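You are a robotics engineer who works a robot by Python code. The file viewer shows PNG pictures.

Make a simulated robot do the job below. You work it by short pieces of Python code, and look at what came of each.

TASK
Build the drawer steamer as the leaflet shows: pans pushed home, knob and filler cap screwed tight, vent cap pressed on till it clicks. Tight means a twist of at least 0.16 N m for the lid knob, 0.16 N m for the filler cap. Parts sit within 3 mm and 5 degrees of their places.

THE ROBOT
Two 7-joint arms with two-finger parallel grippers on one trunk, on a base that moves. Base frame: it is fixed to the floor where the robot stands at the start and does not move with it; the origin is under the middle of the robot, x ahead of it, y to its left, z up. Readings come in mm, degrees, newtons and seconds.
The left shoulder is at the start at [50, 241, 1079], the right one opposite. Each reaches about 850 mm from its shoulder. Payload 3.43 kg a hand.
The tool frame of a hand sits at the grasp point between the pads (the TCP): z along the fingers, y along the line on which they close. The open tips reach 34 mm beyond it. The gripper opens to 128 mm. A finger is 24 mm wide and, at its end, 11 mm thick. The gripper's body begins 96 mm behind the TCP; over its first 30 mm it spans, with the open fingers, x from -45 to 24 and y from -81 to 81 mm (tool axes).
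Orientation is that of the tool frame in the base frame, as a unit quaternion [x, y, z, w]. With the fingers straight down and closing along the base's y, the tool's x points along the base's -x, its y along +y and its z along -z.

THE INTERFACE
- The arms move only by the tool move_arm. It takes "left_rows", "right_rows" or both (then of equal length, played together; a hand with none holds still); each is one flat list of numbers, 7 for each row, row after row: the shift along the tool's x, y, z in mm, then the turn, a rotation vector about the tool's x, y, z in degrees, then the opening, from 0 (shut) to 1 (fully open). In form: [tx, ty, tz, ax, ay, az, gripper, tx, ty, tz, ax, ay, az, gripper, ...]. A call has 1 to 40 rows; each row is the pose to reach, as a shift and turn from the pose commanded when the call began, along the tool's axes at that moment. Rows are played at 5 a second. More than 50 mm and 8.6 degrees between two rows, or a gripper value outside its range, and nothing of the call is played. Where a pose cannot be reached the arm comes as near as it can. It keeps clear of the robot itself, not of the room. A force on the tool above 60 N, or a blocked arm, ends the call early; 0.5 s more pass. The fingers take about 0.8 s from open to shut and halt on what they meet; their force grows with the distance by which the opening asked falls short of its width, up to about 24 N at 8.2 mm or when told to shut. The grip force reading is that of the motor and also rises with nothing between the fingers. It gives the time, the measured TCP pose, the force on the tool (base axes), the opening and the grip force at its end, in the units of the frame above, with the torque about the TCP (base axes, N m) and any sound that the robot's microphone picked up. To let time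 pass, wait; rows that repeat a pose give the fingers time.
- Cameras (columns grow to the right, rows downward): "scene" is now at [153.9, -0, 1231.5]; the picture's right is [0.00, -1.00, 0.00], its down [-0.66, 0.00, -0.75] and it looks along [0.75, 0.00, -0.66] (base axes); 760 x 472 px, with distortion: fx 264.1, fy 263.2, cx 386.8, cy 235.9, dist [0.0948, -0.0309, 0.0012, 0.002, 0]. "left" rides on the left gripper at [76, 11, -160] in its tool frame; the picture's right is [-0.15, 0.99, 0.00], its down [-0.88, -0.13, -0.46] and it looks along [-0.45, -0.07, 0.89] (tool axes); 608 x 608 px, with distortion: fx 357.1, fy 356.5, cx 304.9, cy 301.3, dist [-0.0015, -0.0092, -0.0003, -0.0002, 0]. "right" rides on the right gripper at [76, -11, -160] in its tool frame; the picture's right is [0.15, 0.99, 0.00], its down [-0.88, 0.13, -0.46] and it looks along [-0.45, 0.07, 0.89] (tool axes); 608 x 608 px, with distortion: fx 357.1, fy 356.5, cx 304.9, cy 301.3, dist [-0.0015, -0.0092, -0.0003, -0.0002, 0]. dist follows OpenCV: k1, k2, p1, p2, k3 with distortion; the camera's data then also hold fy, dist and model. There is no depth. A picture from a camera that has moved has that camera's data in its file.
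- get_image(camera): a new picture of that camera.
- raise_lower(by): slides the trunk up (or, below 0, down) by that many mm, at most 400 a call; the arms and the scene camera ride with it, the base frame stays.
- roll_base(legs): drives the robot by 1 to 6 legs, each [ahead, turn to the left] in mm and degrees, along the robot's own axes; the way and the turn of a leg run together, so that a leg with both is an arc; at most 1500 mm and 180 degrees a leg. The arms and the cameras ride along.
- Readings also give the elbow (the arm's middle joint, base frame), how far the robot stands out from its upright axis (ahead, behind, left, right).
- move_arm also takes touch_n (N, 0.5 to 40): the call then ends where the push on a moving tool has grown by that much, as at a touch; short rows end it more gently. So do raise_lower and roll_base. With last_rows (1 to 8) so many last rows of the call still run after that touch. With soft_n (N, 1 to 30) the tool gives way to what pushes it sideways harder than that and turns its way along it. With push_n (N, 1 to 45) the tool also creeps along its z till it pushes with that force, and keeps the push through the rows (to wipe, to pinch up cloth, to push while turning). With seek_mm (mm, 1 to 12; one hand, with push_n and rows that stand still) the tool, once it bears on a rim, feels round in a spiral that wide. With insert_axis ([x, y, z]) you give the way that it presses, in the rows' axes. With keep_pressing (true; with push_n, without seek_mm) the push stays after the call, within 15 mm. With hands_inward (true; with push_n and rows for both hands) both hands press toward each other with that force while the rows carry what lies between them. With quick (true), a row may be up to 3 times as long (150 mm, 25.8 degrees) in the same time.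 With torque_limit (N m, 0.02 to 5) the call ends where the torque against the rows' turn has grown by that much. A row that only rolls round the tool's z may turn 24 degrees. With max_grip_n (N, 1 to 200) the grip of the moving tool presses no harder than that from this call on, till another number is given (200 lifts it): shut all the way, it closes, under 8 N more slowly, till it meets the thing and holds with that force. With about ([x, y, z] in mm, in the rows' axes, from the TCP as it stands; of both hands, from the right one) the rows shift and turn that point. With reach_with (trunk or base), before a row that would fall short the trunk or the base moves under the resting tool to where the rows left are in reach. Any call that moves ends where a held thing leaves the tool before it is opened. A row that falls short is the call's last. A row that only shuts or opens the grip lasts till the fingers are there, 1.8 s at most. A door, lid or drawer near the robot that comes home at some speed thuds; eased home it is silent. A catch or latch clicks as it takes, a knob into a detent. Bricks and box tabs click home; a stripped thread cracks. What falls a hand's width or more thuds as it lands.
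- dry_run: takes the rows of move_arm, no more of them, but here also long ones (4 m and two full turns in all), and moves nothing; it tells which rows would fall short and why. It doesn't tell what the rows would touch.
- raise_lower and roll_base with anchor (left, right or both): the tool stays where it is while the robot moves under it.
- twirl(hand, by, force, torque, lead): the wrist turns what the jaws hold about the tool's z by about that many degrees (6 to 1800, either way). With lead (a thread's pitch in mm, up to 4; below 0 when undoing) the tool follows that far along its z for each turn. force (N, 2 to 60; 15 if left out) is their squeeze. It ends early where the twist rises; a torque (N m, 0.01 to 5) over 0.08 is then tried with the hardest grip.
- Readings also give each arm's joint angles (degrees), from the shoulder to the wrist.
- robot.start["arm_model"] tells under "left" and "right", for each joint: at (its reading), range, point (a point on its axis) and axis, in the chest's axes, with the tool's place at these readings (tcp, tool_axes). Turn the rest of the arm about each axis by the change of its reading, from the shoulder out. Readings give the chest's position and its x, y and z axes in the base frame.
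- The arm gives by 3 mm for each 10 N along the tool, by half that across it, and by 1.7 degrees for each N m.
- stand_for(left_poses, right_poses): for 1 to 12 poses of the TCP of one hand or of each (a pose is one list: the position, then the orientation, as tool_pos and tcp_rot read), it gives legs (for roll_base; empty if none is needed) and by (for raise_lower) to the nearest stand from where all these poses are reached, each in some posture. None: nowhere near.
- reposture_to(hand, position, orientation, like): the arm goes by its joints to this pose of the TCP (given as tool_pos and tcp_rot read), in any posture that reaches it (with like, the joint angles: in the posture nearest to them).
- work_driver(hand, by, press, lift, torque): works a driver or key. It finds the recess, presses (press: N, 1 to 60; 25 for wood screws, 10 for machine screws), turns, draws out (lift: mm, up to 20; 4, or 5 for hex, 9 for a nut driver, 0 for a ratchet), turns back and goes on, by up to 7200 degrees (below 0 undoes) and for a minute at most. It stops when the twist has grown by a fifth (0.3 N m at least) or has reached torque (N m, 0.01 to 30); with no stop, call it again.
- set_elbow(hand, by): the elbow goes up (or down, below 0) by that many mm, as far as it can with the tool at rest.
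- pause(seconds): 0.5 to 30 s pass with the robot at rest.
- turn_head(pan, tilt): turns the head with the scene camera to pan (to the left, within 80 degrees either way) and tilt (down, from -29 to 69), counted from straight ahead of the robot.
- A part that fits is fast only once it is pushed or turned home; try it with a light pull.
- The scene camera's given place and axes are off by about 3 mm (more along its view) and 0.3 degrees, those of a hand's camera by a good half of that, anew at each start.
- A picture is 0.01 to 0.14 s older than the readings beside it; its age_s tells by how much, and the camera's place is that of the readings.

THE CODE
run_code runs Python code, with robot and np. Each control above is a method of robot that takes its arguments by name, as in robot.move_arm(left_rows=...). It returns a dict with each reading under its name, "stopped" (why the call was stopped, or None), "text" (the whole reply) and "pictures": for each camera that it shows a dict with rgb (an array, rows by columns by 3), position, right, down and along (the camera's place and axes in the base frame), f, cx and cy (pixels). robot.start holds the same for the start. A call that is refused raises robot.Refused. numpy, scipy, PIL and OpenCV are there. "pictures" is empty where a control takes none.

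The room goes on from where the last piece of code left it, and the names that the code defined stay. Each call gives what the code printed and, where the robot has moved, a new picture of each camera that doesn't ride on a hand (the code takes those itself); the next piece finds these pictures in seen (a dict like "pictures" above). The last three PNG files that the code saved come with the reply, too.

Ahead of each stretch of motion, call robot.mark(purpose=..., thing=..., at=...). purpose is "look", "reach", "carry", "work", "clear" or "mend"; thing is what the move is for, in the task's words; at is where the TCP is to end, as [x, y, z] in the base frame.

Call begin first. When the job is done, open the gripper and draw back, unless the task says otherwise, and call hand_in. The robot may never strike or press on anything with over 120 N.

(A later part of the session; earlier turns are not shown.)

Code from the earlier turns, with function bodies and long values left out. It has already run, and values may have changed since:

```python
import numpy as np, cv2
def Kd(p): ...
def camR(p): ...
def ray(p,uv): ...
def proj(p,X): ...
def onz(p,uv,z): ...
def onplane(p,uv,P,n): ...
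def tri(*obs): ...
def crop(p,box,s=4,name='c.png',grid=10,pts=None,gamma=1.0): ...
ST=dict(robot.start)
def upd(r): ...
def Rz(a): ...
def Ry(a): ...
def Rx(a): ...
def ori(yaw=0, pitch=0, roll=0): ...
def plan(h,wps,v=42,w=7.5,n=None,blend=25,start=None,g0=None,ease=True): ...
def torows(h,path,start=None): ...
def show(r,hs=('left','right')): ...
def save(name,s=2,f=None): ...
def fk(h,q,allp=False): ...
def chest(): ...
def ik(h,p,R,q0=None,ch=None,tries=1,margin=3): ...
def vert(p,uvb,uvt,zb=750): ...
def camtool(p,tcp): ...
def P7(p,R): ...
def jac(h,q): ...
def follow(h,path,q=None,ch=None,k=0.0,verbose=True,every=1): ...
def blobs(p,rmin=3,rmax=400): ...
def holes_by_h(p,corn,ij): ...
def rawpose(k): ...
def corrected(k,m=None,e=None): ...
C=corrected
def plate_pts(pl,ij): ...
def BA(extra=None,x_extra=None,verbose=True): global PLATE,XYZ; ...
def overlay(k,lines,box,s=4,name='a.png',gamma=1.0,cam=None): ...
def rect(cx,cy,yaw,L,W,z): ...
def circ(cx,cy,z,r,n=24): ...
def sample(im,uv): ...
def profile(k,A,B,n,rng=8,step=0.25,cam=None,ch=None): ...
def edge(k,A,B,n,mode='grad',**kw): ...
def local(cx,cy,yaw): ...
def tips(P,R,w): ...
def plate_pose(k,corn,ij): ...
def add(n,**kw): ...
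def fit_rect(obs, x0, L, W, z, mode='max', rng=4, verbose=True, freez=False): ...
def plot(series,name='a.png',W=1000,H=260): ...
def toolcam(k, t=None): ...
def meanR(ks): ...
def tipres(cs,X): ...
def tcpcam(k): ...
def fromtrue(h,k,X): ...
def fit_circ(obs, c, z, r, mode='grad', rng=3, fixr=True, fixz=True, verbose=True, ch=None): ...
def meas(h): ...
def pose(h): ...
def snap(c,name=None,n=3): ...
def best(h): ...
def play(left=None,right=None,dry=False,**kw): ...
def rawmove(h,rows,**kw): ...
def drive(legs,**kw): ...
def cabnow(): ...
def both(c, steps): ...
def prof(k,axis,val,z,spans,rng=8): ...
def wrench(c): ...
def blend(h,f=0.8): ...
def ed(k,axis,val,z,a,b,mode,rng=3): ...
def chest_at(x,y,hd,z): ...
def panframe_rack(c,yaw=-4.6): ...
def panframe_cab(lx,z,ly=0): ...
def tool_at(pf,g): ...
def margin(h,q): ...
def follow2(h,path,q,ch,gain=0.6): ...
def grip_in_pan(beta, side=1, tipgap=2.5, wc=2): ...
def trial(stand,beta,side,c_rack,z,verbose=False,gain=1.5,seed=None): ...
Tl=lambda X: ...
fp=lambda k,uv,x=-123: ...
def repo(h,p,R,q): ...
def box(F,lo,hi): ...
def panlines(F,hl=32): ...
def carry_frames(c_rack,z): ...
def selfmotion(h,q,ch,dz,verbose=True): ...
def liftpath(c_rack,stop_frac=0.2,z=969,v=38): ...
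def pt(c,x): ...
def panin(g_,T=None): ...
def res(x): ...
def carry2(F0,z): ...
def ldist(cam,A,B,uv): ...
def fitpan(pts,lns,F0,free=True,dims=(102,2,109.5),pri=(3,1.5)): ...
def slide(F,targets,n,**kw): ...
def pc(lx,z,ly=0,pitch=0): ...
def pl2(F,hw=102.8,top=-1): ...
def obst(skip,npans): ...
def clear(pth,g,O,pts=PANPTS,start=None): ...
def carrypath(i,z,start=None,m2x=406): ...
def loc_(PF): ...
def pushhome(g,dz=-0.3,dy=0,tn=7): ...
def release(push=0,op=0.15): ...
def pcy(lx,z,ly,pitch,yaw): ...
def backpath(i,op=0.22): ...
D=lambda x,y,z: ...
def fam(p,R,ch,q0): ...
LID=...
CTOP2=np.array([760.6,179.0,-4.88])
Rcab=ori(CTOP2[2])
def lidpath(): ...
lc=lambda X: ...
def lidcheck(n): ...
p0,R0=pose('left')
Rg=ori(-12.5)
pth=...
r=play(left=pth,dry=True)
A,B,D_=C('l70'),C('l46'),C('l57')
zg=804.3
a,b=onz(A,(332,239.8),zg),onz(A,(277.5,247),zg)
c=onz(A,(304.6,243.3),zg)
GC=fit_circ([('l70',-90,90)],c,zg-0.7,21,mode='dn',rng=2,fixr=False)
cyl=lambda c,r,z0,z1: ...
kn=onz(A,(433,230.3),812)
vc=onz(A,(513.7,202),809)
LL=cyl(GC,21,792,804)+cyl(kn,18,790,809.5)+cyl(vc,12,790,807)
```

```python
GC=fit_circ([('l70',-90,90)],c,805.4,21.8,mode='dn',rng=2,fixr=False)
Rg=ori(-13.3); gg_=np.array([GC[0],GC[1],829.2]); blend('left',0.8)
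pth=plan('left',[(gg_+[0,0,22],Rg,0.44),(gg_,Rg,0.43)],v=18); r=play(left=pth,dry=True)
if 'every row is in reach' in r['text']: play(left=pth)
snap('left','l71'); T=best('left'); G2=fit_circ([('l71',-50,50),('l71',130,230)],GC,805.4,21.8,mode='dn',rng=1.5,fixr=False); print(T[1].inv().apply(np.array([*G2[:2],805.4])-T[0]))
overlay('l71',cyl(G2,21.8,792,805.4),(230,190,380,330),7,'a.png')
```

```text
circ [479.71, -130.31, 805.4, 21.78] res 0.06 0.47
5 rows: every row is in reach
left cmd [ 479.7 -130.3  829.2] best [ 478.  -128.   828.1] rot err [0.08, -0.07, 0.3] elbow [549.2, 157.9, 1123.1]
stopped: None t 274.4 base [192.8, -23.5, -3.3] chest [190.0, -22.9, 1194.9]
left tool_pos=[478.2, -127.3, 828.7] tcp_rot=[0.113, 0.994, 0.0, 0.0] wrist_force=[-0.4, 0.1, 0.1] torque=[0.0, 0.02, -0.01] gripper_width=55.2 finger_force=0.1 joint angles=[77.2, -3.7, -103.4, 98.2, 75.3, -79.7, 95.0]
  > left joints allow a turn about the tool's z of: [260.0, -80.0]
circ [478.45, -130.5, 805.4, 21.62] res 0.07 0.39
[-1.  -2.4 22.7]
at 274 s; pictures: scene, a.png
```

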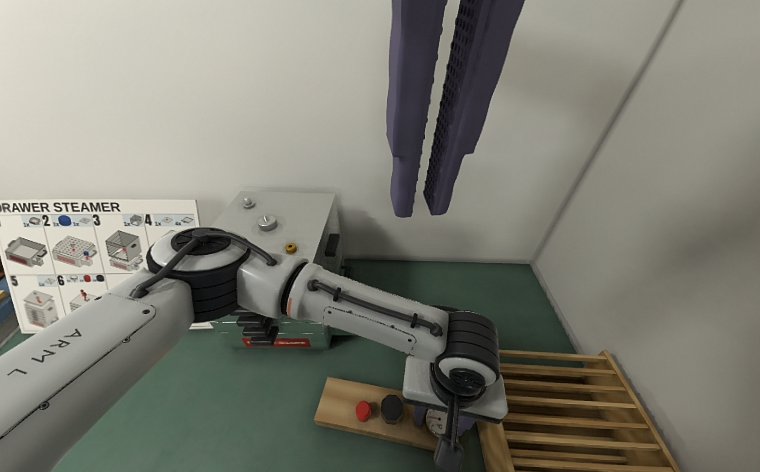

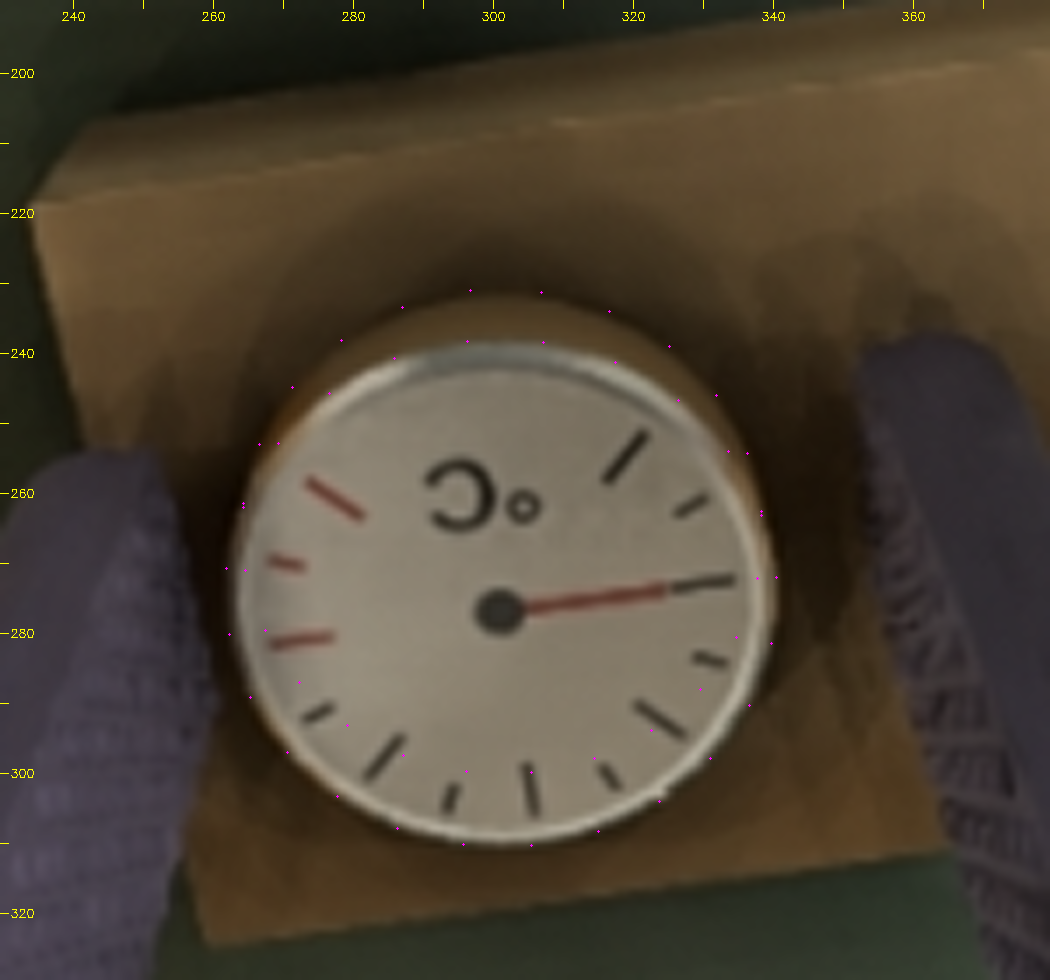

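```python
blend('left',1.0); p0,R0=pose('left'); p1=p0+R0.apply([-0.6,-1.6,0])
play(left=[(p1,R0,0.39),(p1,R0,0)])
def intool(k,z_t,r,c0=(0,0),arcs=((-50,50),(130,230)),mode='dn',rng=1.5,ch=None,fixr=False):
    # circle in the tool frame at tool-z z_t
    cam=toolcam(k); Rf=np.diag([-1,1,-1.]); q=dict(cam); q['position']=Rf@cam['position']
    for a in('right','down','along'): q[a]=Rf@cam[a]
    x=fit_circ([(q,*a) for a in arcs],(-c0[0],c0[1]),-z_t,r,mode=mode,rng=rng,fixr=fixr,ch=ch); return np.array([-x[0],x[1],z_t,x[3]])
snap('left','l72'); print(intool('l72',22.7,21.7))
if 41<ST['left_gripper_width']<46:
    robot.mark(purpose='carry',thing='gauge',at=[688,120,1070])
    p0,R0=pose('left'); play(left=[(p0+[0,0,z],R0,0) for z in(5,16,30,44,52)])
snap('left','l73'); snap('scene','s73'); snap('right','r73'); print(intool('l73',22.7,21.7))
crop('l73',(230,190,380,330),6,'a.png'); crop('s73',(400,380,500,472),9,'b.png')
```

```text
left cmd [ 478.3 -129.7  828.1] best [ 478.4 -130.1  829. ] rot err [-0.06, -0.03, -0.02] elbow [550.3, 158.0, 1124.6]
stopped: None t 275.7 base [192.8, -23.5, -3.3] chest [190.0, -23.0, 1194.9]
left tool_pos=[478.9, -130.2, 829.4] tcp_rot=[0.113, 0.994, 0.0, 0.001] wrist_force=[0.1, 0.7, -0.8] torque=[-0.01, 0.0, -0.03] gripper_width=43.0 finger_force=23.7 joint angles=[77.2, -4.0, -103.3, 97.8, 75.4, -79.8, 95.0]
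  > left joints allow a turn about the tool's z of: [260.0, -80.0]
circ [0.2, 0.13, -22.7, 21.5] res 0.04 0.74
[-0.2  0.1 22.7 21.5]
left cmd [ 478.3 -129.7  880.1] best [ 478.6 -132.3  881.6] rot err [-0.09, -0.11, 0.03] elbow [558.2, 155.5, 1149.9]
stopped: None t 277.3 base [192.8, -23.5, -3.3] chest [191.1, -23.2, 1191.4]
left tool_pos=[477.9, -130.3, 882.2] tcp_rot=[0.113, 0.994, 0.0, 0.001] wrist_force=[0.3, -0.2, -0.2] torque=[-0.01, -0.01, 0.02] gripper_width=43.0 finger_force=24.2 joint angles=[82.9, -3.7, -97.9, 101.0, 81.4, -84.1, 96.0]
  > left joints allow a turn about the tool's z of: [260.0, -90.0]
circ [0.22, 0.13, -22.7, 21.47] res 0.05 0.16
[-0.2  0.1 22.7 21.5]
at 277 s; pictures: scene, a.png, b.png
```

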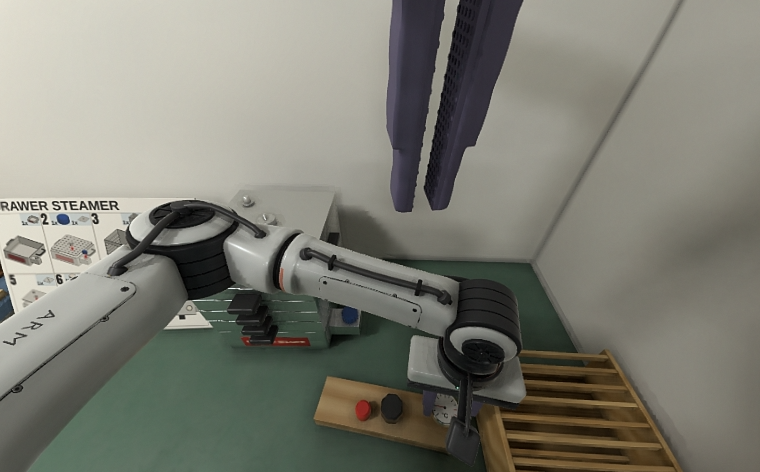

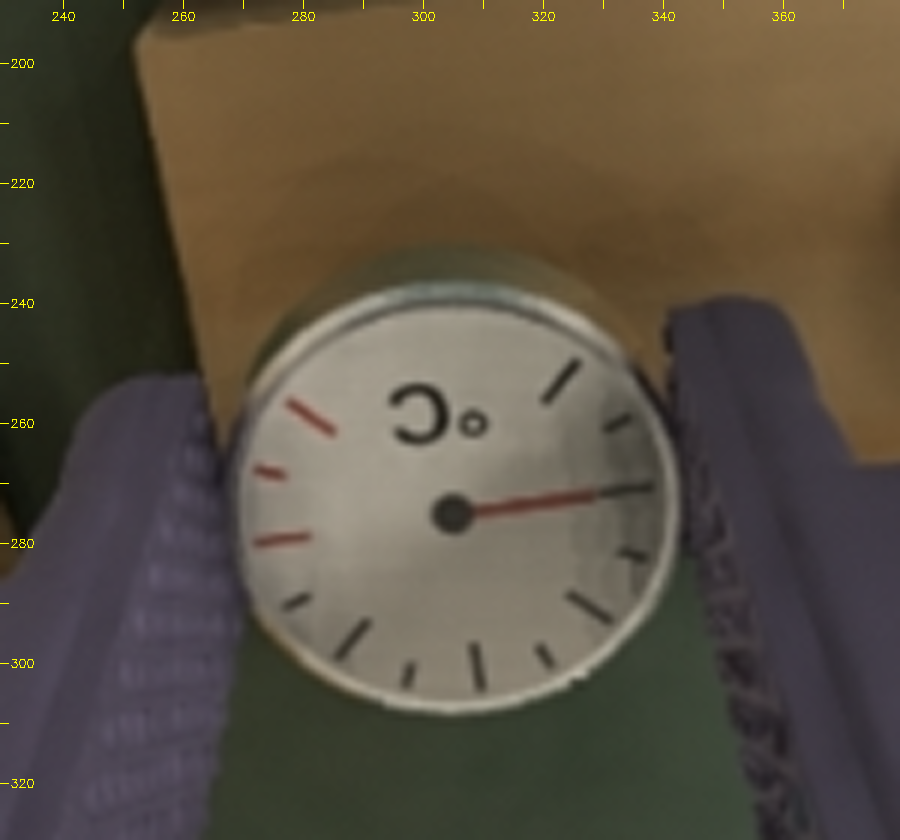

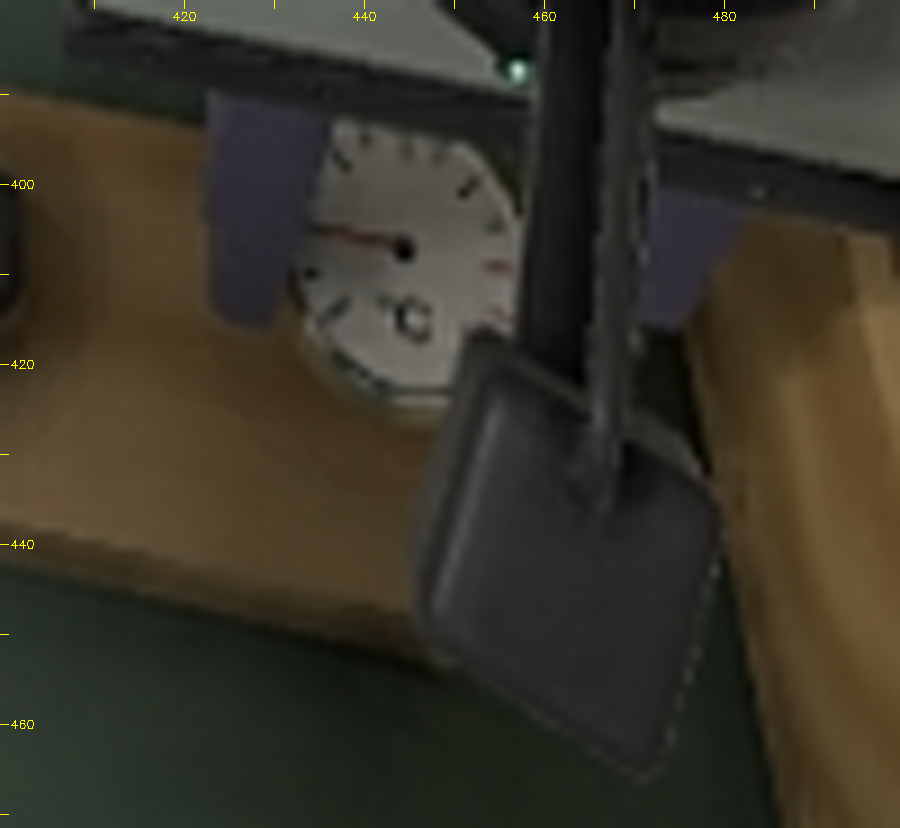

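```python
def lidfit(k,z,segs,x0=None,free=False):
    return fit_rect([(k,*s) for s in segs],x0 if x0 is not None else CTOP2,246.5,216.3,z,mode='grad',rng=3,freez=free)
def inlid(x,X): return Rz(-x[2]).apply(np.array([X[0]-x[0],X[1]-x[1],0]))[:2].round(2)
# socket height by triangulation of its hole between the bench pictures
for k,z,x0,segs in(('l61',769.2,LID[:3],[('F',-95,95),('R',-110,40),('L',-110,60),('B',-50,50)]),('l62',769.2,LID[:3],[('F',-100,25),('R',-110,60),('L',-100,80)]),('l63',769.2,LID[:3],[('F',-100,0),('R',-110,90),('L',-80,70)]),('l69',1018.8,CTOP2,[('F',-100,0),('R',-110,60),('L',-80,60)])):
    x=lidfit(k,z,segs,x0); Lf=local(*x[:3])
    for h in(9.6,):
        c=Lf(-66.5,-64.3,0); s_=fit_circ([(k,0,350)],c,z+h,3.6,mode='up',rng=1.5,fixr=False,ch=0); so=fit_circ([(k,200,340)],c,z+h-0.4,10,mode='up',rng=1.5,fixr=False,ch=2)
        print(k,'hole',inlid(x,s_),'outer',inlid(x,so))
crop('l69',(130,135,190,195),14,'a.png'); crop('l65',(395,315,450,380),14,'b.png'); crop('l69',(270,235,345,310),12,'c.png')
```

```text
rect [561.21, 682.31, -3.7, 246.93, 216.52, 769.2] [('l61', 'F', -0.0), ('l61', 'F', -0.0), ('l61', 'R', 0.0), ('l61', 'R', -0.1), ('l61', 'L', -0.0), ('l61', 'L', 0.1), ('l61', 'B', 0.0), ('l61', 'B', 0.0)]
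circ [490.7, 622.43, 778.8, 3.36] res 0.11 0.45
circ [491.17, 622.58, 778.4, 9.35] res 0.08 0.27
l61 hole [-66.5 -64.3] outer [-66.  -64.1]
rect [561.55, 682.23, -3.67, 246.5, 216.03, 769.2] [('l62', 'F', -0.0), ('l62', 'F', 0.0), ('l62', 'R', 0.1), ('l62', 'R', -0.1), ('l62', 'L', -0.1), ('l62', 'L', 0.1)]
circ [491.11, 622.44, 778.8, 3.39] res 0.07 0.34
circ [491.43, 622.46, 778.4, 9.14] res 0.04 0.32
l62 hole [-66.5 -64.2] outer [-66.2 -64.1]
rect [560.76, 681.56, -3.66, 246.5, 216.05, 769.2] [('l63', 'F', -0.0), ('l63', 'F', 0.0), ('l63', 'R', 0.1), ('l63', 'R', -0.1), ('l63', 'L', -0.1), ('l63', 'L', 0.1)]
circ [490.33, 621.68, 778.8, 3.41] res 0.11 0.41
circ [490.64, 621.74, 778.4, 9.17] res 0.06 0.43
l63 hole [-66.5 -64.2] outer [-66.2 -64.2]
rect [758.84, 176.96, -4.8, 246.5, 216.66, 1018.8] [('l69', 'F', 0.0), ('l69', 'F', -0.0), ('l69', 'R', 0.0), ('l69', 'R', -0.1), ('l69', 'L', -0.0), ('l69', 'L', 0.1)]
circ [687.58, 118.36, 1028.4, 3.29] res 0.03 0.08
circ [687.45, 118.12, 1028.0, 8.96] res 0.21 1.04
l69 hole [-66.1 -64.4] outer [-66.2 -64.6]
at 277 s; pictures: a.png, b.png, c.png
```

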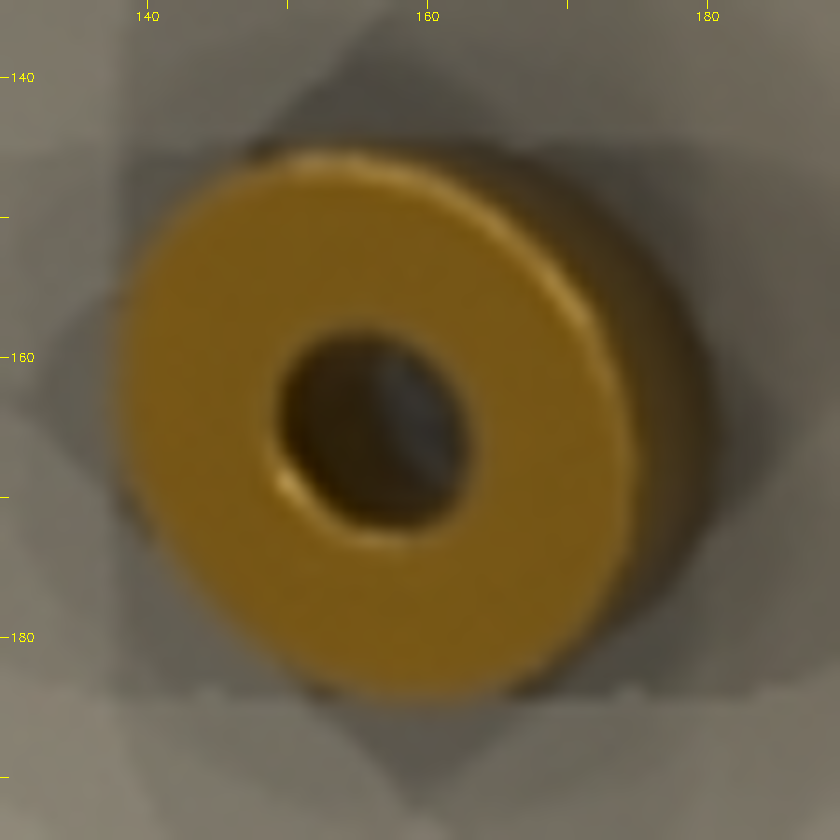

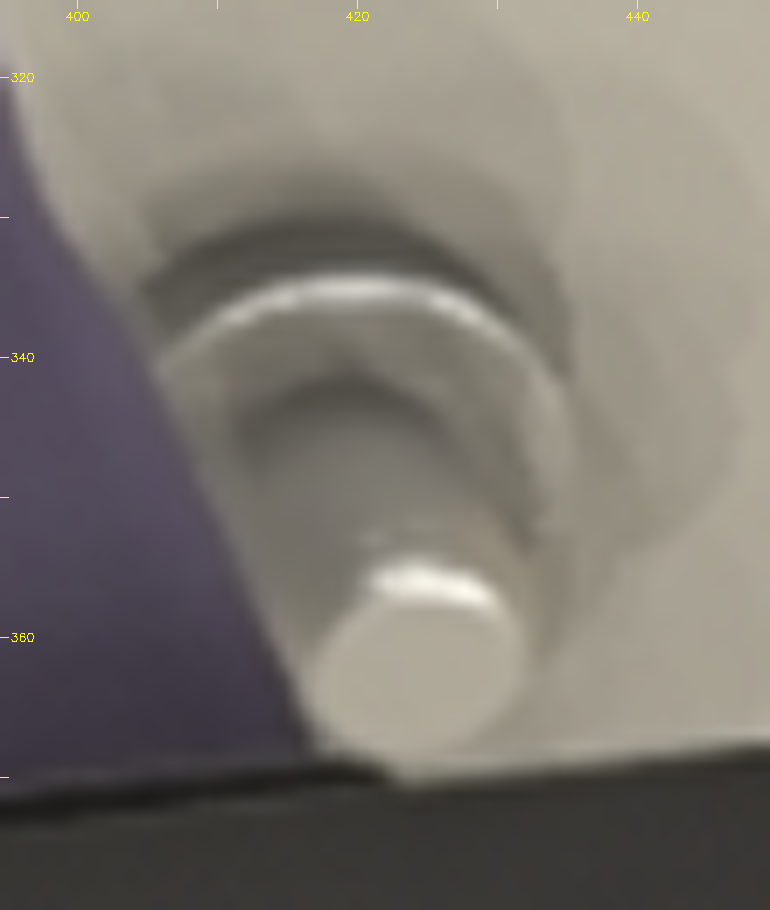

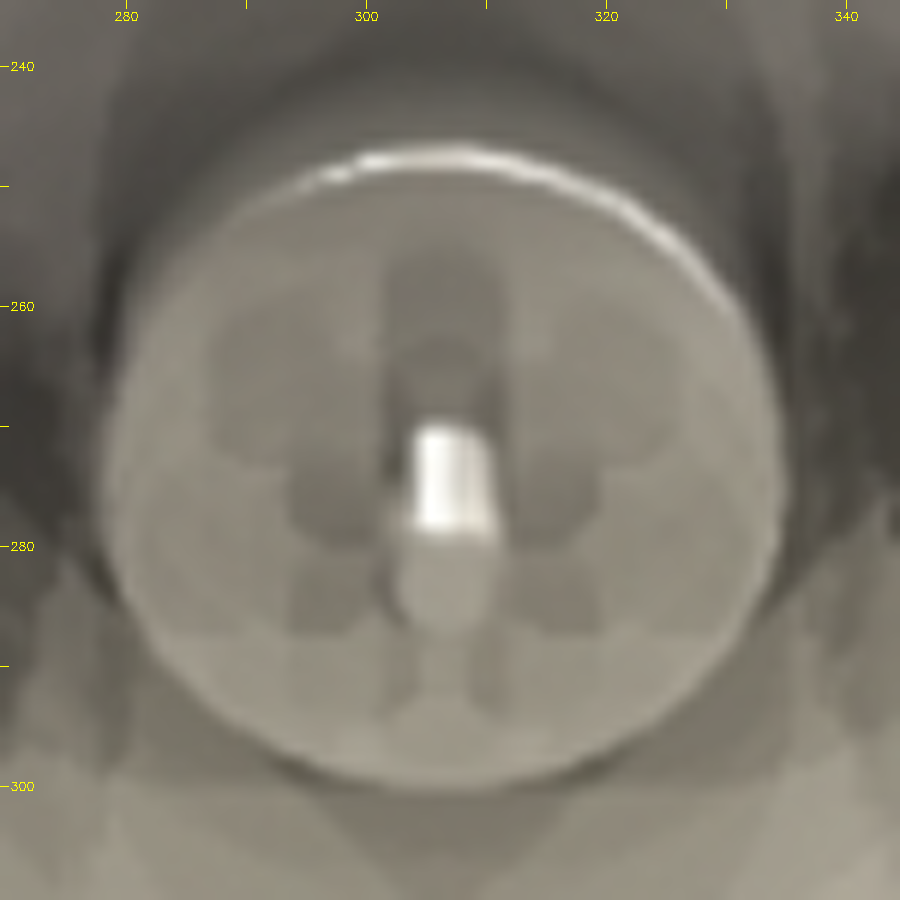

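```python
LIDP=np.array([759.8,177.6,-4.8]); ZL=1018.8; Rcab=ori(-4.8)
sock=local(*LIDP)(-66.4,-64.3,ZL+9.6); blend('left',0.5)
pth=plan('left',[([484,-100,910],Rg,0),([515,90,930],Rcab,0),([565,150,1118],Rcab,0),(sock+[0,0,79],Rcab,0)],v=42,blend=30)
r=play(left=pth,dry=True)
if 'every row is in reach' in r['text']: play(left=pth)
snap('left','l74'); snap('scene','s74'); snap('right','r74')
save('l74',2,'a.png'); crop('s74',(240,170,340,280),9,'b.png'); crop('r74',(350,300,450,400),9,'c.png')
```

```text
16 rows: every row is in reach
left cmd [ 688.3  119.1 1107.4] best [ 689.8  119.  1104.8] rot err [0.05, 0.23, -0.25] elbow [518.8, 356.4, 1270.3]
stopped: None t 281.0 base [192.8, -23.5, -3.3] chest [191.0, -23.2, 1191.7]
left tool_pos=[689.7, 120.3, 1106.0] tcp_rot=[0.044, 0.999, 0.0, -0.002] wrist_force=[0.4, -0.1, -0.4] torque=[0.06, 0.0, -0.01] gripper_width=43.0 finger_force=24.8 joint angles=[107.0, 34.0, -87.7, 86.7, 103.8, -102.6, 52.9]
  > left joints allow a turn about the tool's z of: [220.0, -120.0]
at 281 s; pictures: scene, a.png, b.png, c.png
```

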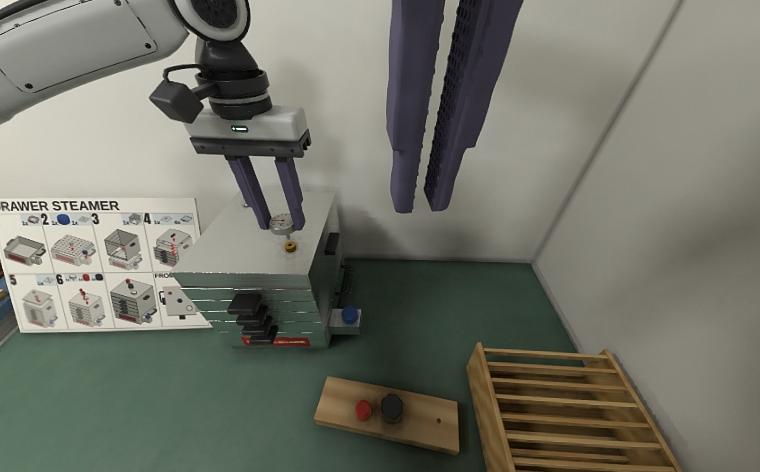

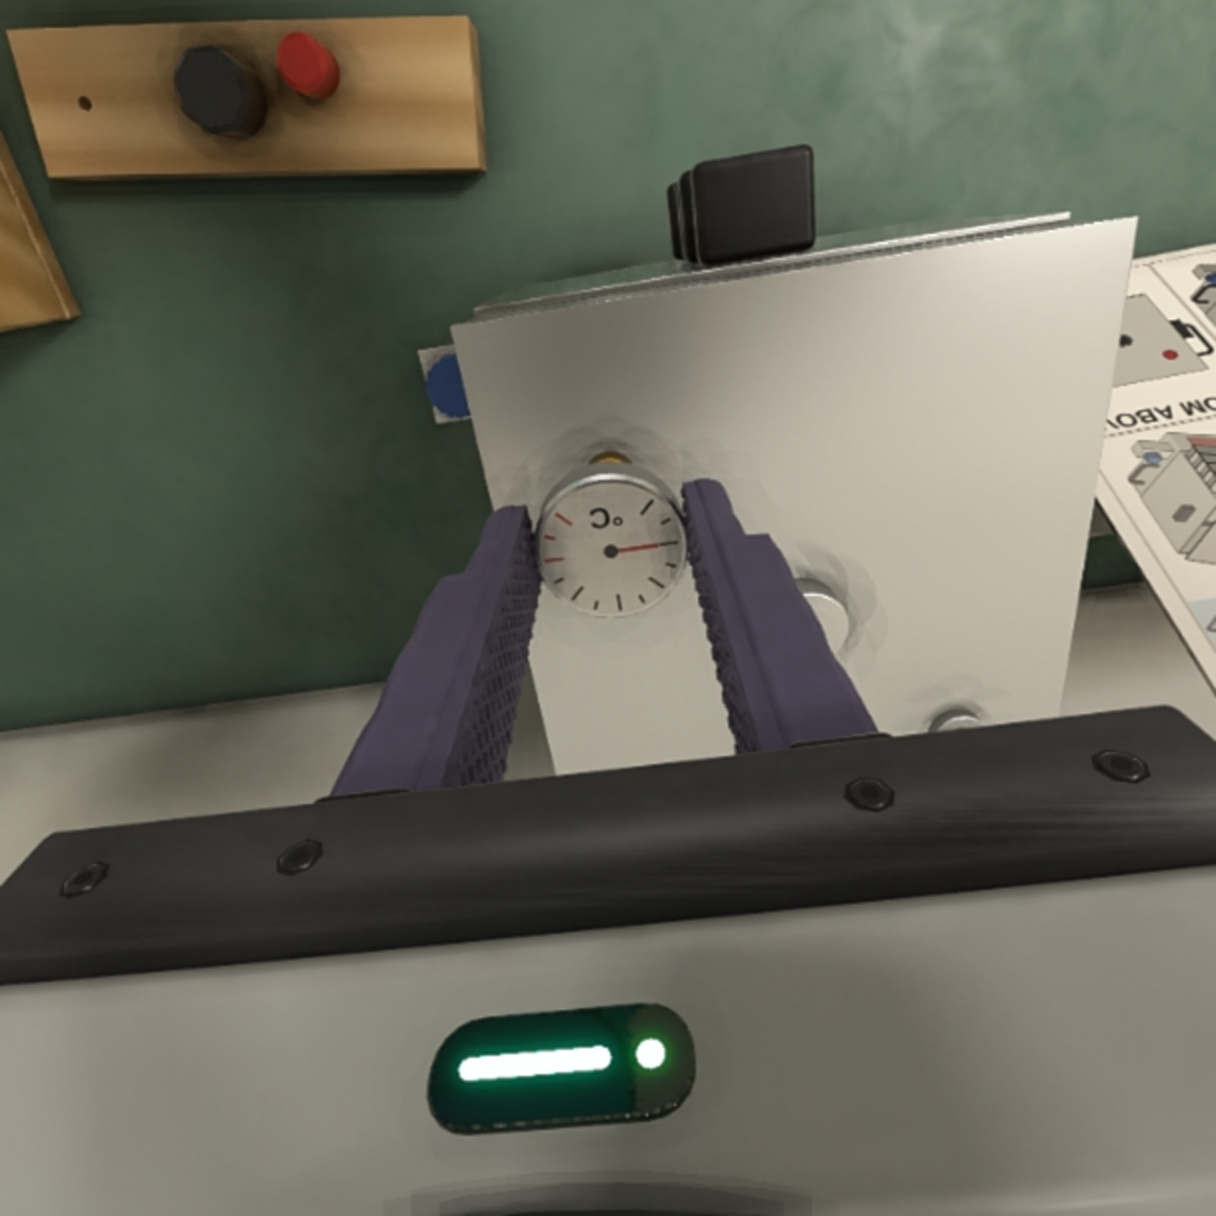

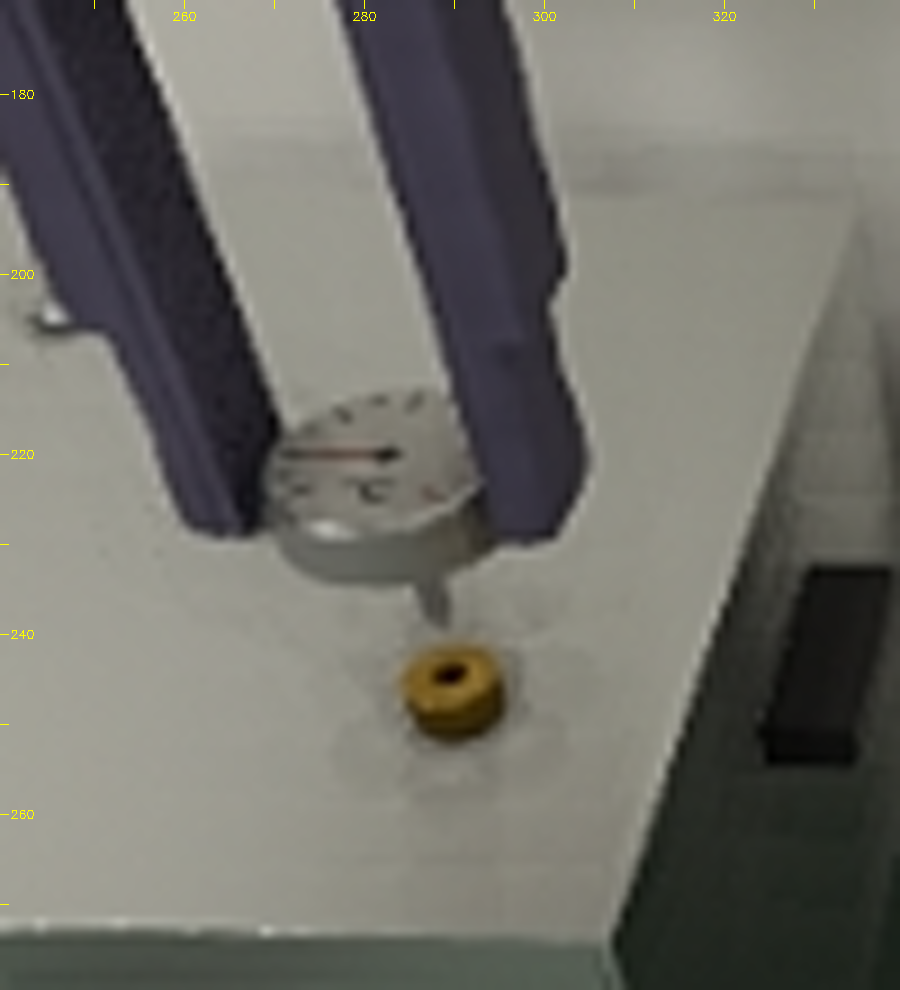

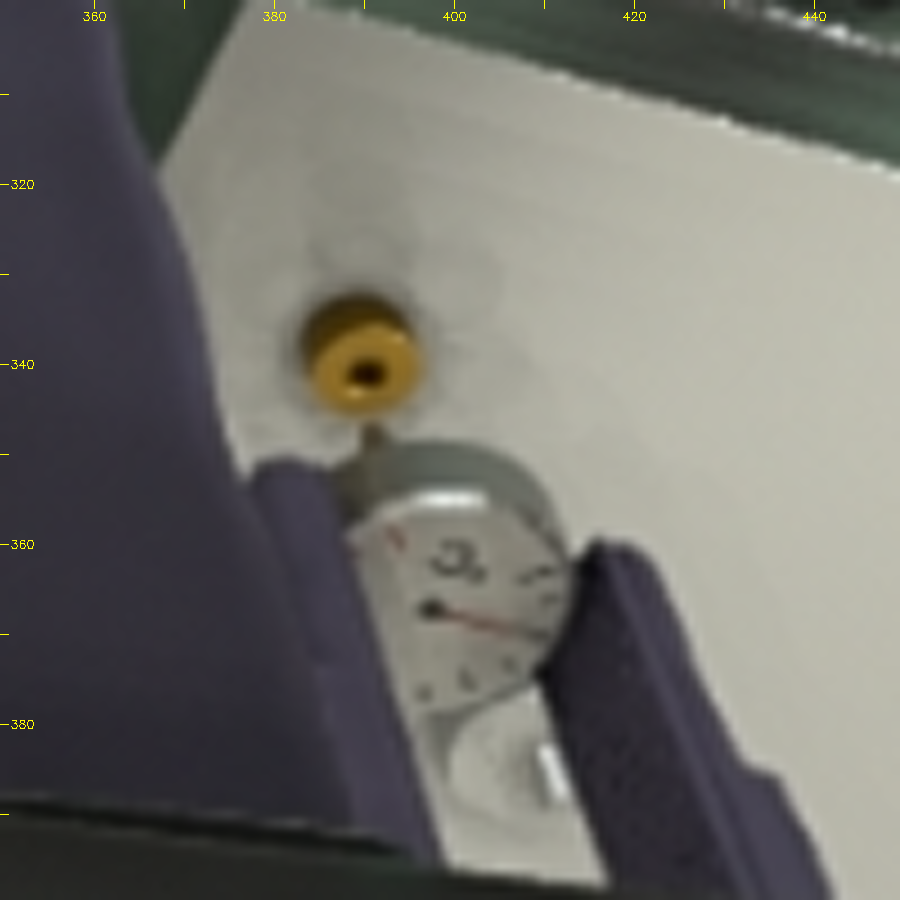

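```python
def rel(k,feat,h,segs,held,verbose=True):
    x=lidfit(k,ZL,segs,LIDP); zc=ZL+(C(k)['position'][2]-ZL)*(1-216.3/x[4])*1.0
    x=lidfit(k,zc,segs,LIDP)
    P,R=tcpcam(k); S_=local(*x[:3])(*feat,zc+h); t=R.inv().apply(S_-P); print('lid z',round(zc,1),'target in tool',t.round(2).tolist(),'tilt',(R*Rcab.inv()).as_rotvec(degrees=True).round(2).tolist())
    return t[:2]-np.array(held[:2]),t[2]
SEG=[('F',-100,100),('R',-118,-70),('L',-115,90),('R',40,110)]
h_=intool('l74',22.7,21.5); e,dz=rel('l74',(-66.4,-64.3),9.6,SEG,h_); print(e,dz)
P,R=tcpcam('l74')
for k,uv in(('s74',(288.3,238.8)),('r74',(390.7,347))):
    ds=np.arange(55,75,0.5); U=proj(C(k),P+R.apply(np.c_[0*ds-0.2,0*ds+0.1,ds])); i=np.argmin(np.linalg.norm(U-uv,axis=1)); print(k,ds[i],U[i]-uv,'hole',proj(C(k),P+R.apply([*(e+h_[:2]),dz])))
```

```text
circ [0.06, 0.14, -22.7, 21.27] res 0.05 0.46
rect [759.62, 176.59, -4.99, 246.5, 215.38, 1018.8] [('l74', 'F', 0.0), ('l74', 'F', -0.0), ('l74', 'R', 0.0), ('l74', 'R', 0.1), ('l74', 'L', -0.3), ('l74', 'L', 0.2), ('l74', 'R', 0.4), ('l74', 'R', -0.5)]
rect [759.76, 177.14, -4.66, 246.5, 215.7, 1017.76] [('l74', 'F', -0.3), ('l74', 'F', 0.3), ('l74', 'R', 0.0), ('l74', 'R', -0.1), ('l74', 'L', 0.0), ('l74', 'L', -0.1), ('l74', 'R', -0.6), ('l74', 'R', 2.5)]
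lid z 1017.8 target in tool [1.22, -0.21, 76.89] tilt [0.09, 0.23, -0.26]
[ 1.3 -0.3] 76.89136110286178
s74 62.5 [ 0.2 -0.1] hole [290.4 245.3]
r74 64.0 [ 0.6 -0.1] hole [389.7 340.4]
at 281 s; pictures: none, as the robot has not moved
```

```python
SEG=[('F',-100,100),('R',-118,-70),('L',-115,60)]
e,dz=rel('l74',(-66.4,-64.3),9.6,SEG,h_); print(e,dz)
p0,R0=pose('left'); d=R0.apply([*(0.7*e),0]); R1=Ry(-0.15)*R0
play(left=[(p0+d*0.7+[0,0,-4],R1,0),(p0+d+[0,0,-8.5],R1,0),(p0+d+[0,0,-10],R1,0)])
snap('left','l75'); snap('scene','s75'); snap('right','r75')
e,dz=rel('l75',(-66.4,-64.3),9.6,SEG,h_); print(e,dz)
crop('s75',(260,210,320,265),14,'b.png'); crop('r75',(365,320,425,380),14,'c.png')
```

```text
rect [759.64, 176.7, -4.84, 246.5, 215.07, 1018.8] [('l74', 'F', -0.1), ('l74', 'F', 0.1), ('l74', 'R', 0.1), ('l74', 'R', 0.0), ('l74', 'L', -0.3), ('l74', 'L', 0.1)]
rect [759.78, 177.03, -4.79, 246.5, 216.13, 1017.39] [('l74', 'F', -0.1), ('l74', 'F', 0.1), ('l74', 'R', 0.0), ('l74', 'R', -0.0), ('l74', 'L', -0.2), ('l74', 'L', 0.2)]
lid z 1017.4 target in tool [1.34, -0.17, 77.25] tilt [0.09, 0.23, -0.26]
[ 1.4 -0.3] 77.25390662675953
left cmd [ 687.3  118.9 1097.4] best [ 689.8  119.4 1096.8] rot err [0.05, 0.27, -0.23] elbow [519.5, 356.9, 1267.4]
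stopped: None t 282.0 base [192.8, -23.5, -3.3] chest [191.1, -23.1, 1191.7]
left tool_pos=[690.6, 119.2, 1096.2] tcp_rot=[0.044, 0.999, 0.0, -0.002] wrist_force=[-0.3, -0.4, -0.6] torque=[0.02, 0.0, -0.01] gripper_width=43.0 finger_force=23.8 joint angles=[106.1, 34.4, -87.9, 87.7, 103.2, -101.7, 53.2]
  > left joints allow a turn about the tool's z of: [220.0, -120.0]
rect [760.22, 178.61, -4.67, 246.5, 216.8, 1018.8] [('l75', 'F', -0.2), ('l75', 'F', 0.2), ('l75', 'R', 0.0), ('l75', 'R', -0.1), ('l75', 'L', -0.2), ('l75', 'L', 0.2)]
rect [760.18, 178.47, -4.69, 246.5, 216.34, 1019.35] [('l75', 'F', -0.2), ('l75', 'F', 0.2), ('l75', 'R', 0.0), ('l75', 'R', -0.0), ('l75', 'L', -0.2), ('l75', 'L', 0.2)]
lid z 1019.4 target in tool [0.7, 0.29, 68.34] tilt [0.08, 0.03, -0.21]
[0.8 0.2] 68.34428451285316
at 282 s; pictures: scene, b.png, c.png
```

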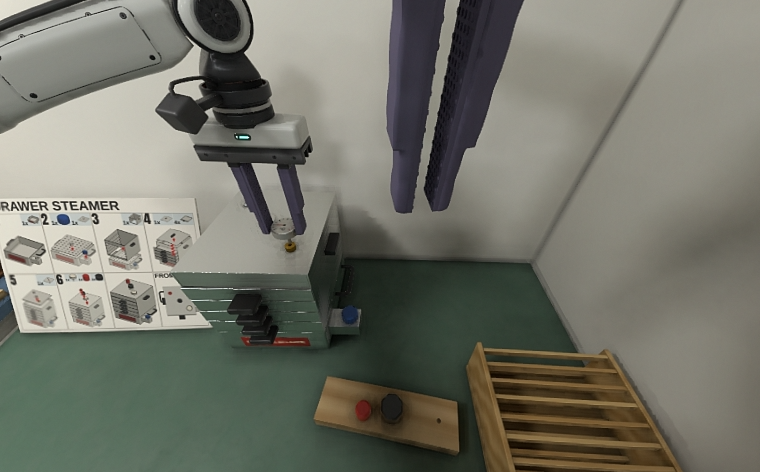

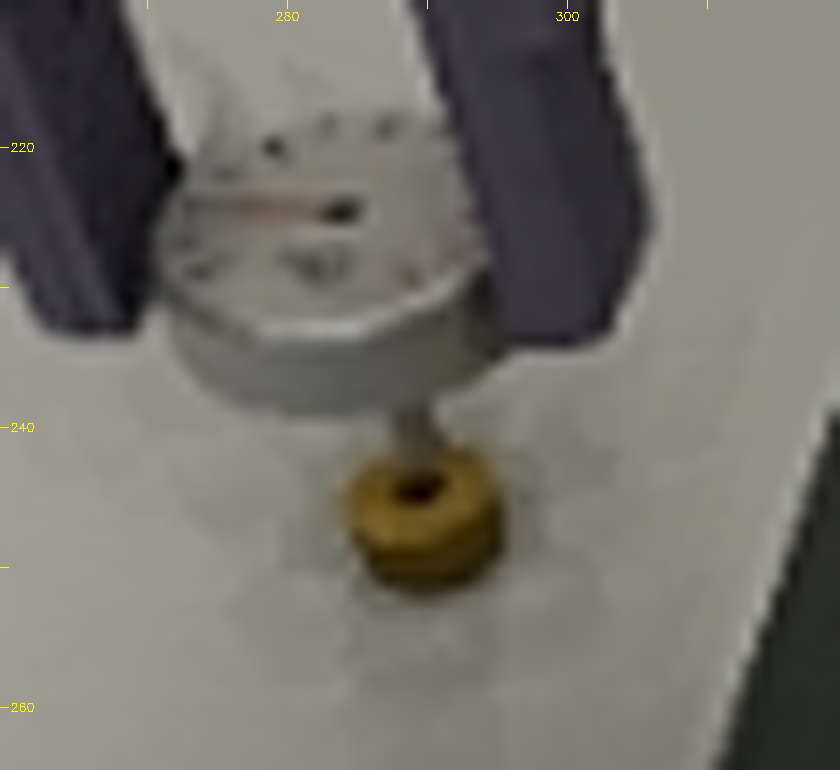

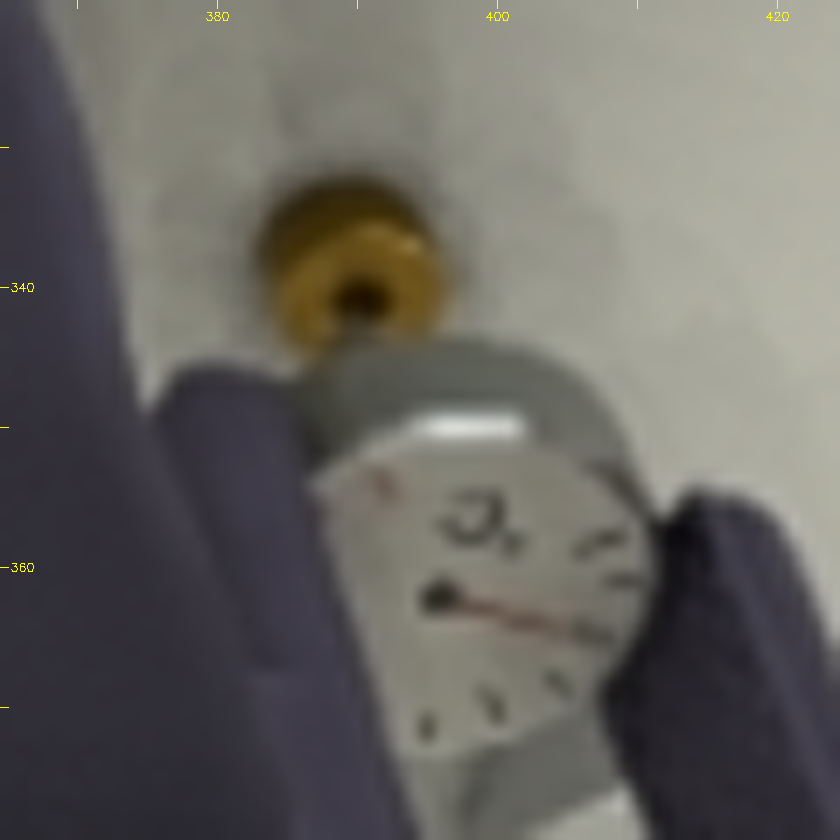

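```python
p0,R0=pose('left'); d=R0.apply([0.55,0.1,0]); robot.mark(purpose='work',thing='gauge',at=(p0-[0,0,32]).tolist())
r=play(left=[(p0+d+[0,0,-z],R0,0) for z in(2,4,6,8,11,15,20,25,28,30,32,34,36)],touch_n=5)
snap('left','l76'); snap('scene','s76'); snap('right','r76')
e,dz=rel('l76',(-66.4,-64.3),9.6,SEG,h_); print(e,dz, intool('l76',22.7,21.5))
crop('s76',(260,210,320,265),14,'b.png'); crop('r76',(365,320,425,380),14,'c.png')
```

```text
left cmd [ 686.7  119.1 1068.3] best [ 688.9  118.3 1068.3] rot err [0.04, 0.32, -0.22] elbow [522.0, 362.2, 1252.7]
stopped: stopped in row 12 (left hand): the force on the tool changed by as much as was asked; the commanded pose now lies on the row's line, as far along as the tool got t 285.1 base [192.8, -23.5, -3.4] chest [190.9, -23.1, 1191.7]
left tool_pos=[689.1, 119.5, 1068.1] tcp_rot=[0.044, 0.999, 0.0, -0.002] wrist_force=[-0.3, 1.2, 0.6] torque=[0.0, 0.02, 0.01] gripper_width=43.0 finger_force=24.0 joint angles=[103.2, 35.4, -88.5, 90.1, 101.0, -99.1, 54.1]
  > left joints allow a turn about the tool's z of: [220.0, -120.0]
  > stopped in row 12 (left hand): the force on the tool changed by as much as was asked; the commanded pose now lies on the row's line, as far along as the tool got
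rect [759.19, 177.89, -3.93, 246.5, 216.33, 1018.8] [('l76', 'F', 0.9), ('l76', 'F', -0.9), ('l76', 'R', 0.2), ('l76', 'R', -0.2), ('l76', 'L', 1.2), ('l76', 'L', -1.1)]
rect [759.18, 177.88, -3.94, 246.5, 216.31, 1018.83] [('l76', 'F', 0.9), ('l76', 'F', -0.9), ('l76', 'R', 0.2), ('l76', 'R', -0.2), ('l76', 'L', 1.1), ('l76', 'L', -1.1)]
lid z 1018.8 target in tool [0.22, 0.38, 39.95] tilt [0.07, 0.13, -0.19]
circ [0.11, 0.1, -22.7, 21.37] res 0.05 0.71
[0.3 0.2] 39.94936499015567 [-0.1  0.1 22.7 21.4]
at 286 s; pictures: scene, b.png, c.png
```

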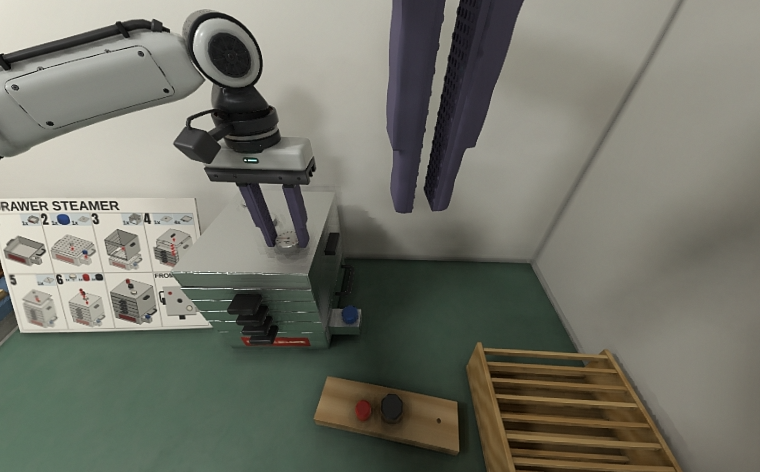

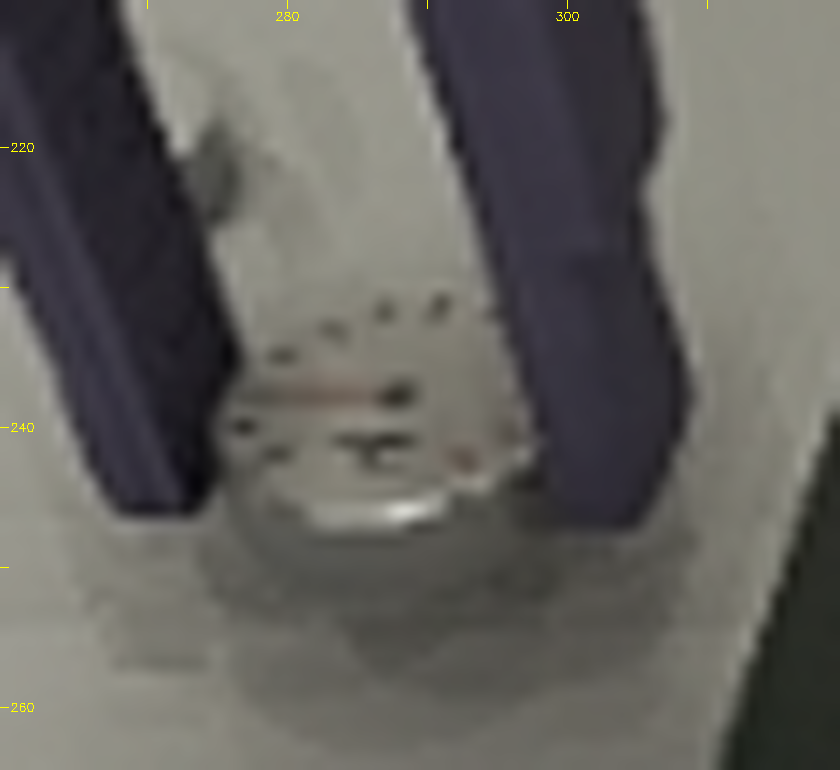

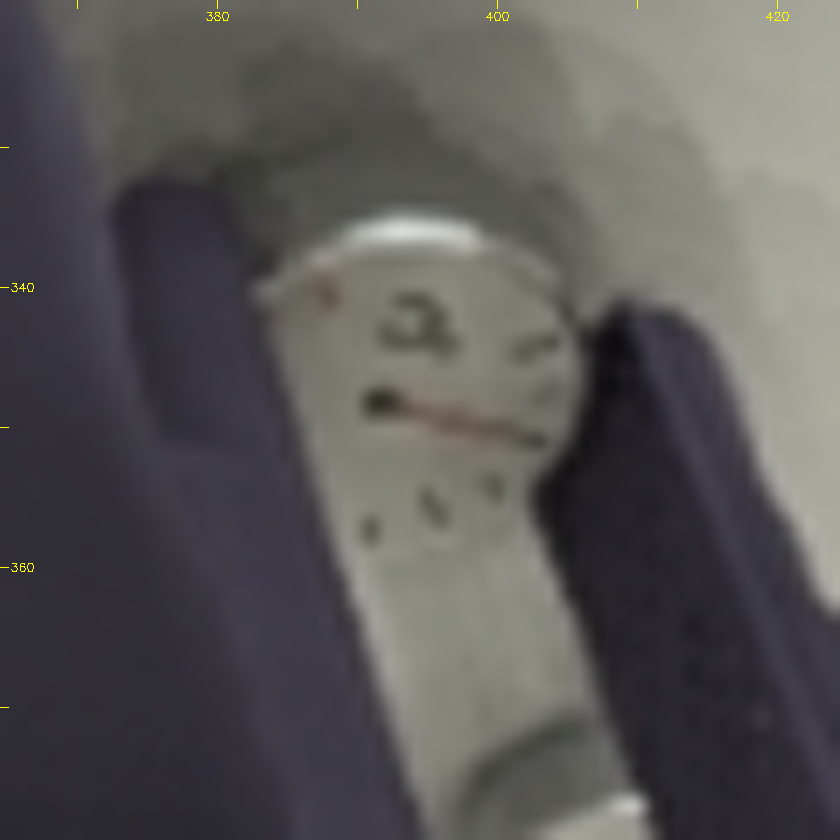

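```python
p0,R0=pose('left')
r=play(left=[(p0+[0,0.2,-z],R0,0) for z in(2,3.5,4.3)])
snap('left','l77'); SEG2=[('F',-100,70),('R',-118,-80),('L',-90,60)]
e,dz=rel('l77',(-66.4,-64.3),9.6,SEG2,h_); print(e,dz, intool('l77',22.7,21.5)); save('l77',2,'a.png')
```

```text
left cmd [ 686.7  119.3 1064. ] best [ 689.4  118.6 1067.8] rot err [0.15, 0.07, -0.1] elbow [522.0, 362.2, 1252.7]
stopped: None t 288.6 base [192.8, -23.4, -3.3] chest [189.3, -23.7, 1193.1]
left tool_pos=[688.9, 119.4, 1068.1] tcp_rot=[0.042, 0.999, 0.001, 0.0] wrist_force=[-0.3, 4.1, 9.0] torque=[0.13, 0.0, 0.01] gripper_width=43.0 finger_force=23.7 joint angles=[103.1, 35.3, -88.5, 90.2, 100.7, -99.1, 54.2]
  > left joints allow a turn about the tool's z of: [220.0, -120.0]
rect [759.83, 178.66, -4.0, 246.5, 216.33, 1018.8] [('l77', 'F', 1.1), ('l77', 'F', -1.1), ('l77', 'R', 0.1), ('l77', 'R', -0.1), ('l77', 'L', 2.0), ('l77', 'L', -1.9)]
rect [759.83, 178.66, -4.0, 246.5, 216.32, 1018.83] [('l77', 'F', 1.1), ('l77', 'F', -1.1), ('l77', 'R', 0.1), ('l77', 'R', -0.1), ('l77', 'L', 2.0), ('l77', 'L', -1.9)]
lid z 1018.8 target in tool [0.64, 0.69, 39.27] tilt [0.18, -0.15, -0.17]
circ [0.1, 0.09, -22.7, 21.38] res 0.06 0.71
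[0.7 0.6] 39.27210870149127 [-0.1  0.1 22.7 21.4]
at 289 s; pictures: scene, a.png
```

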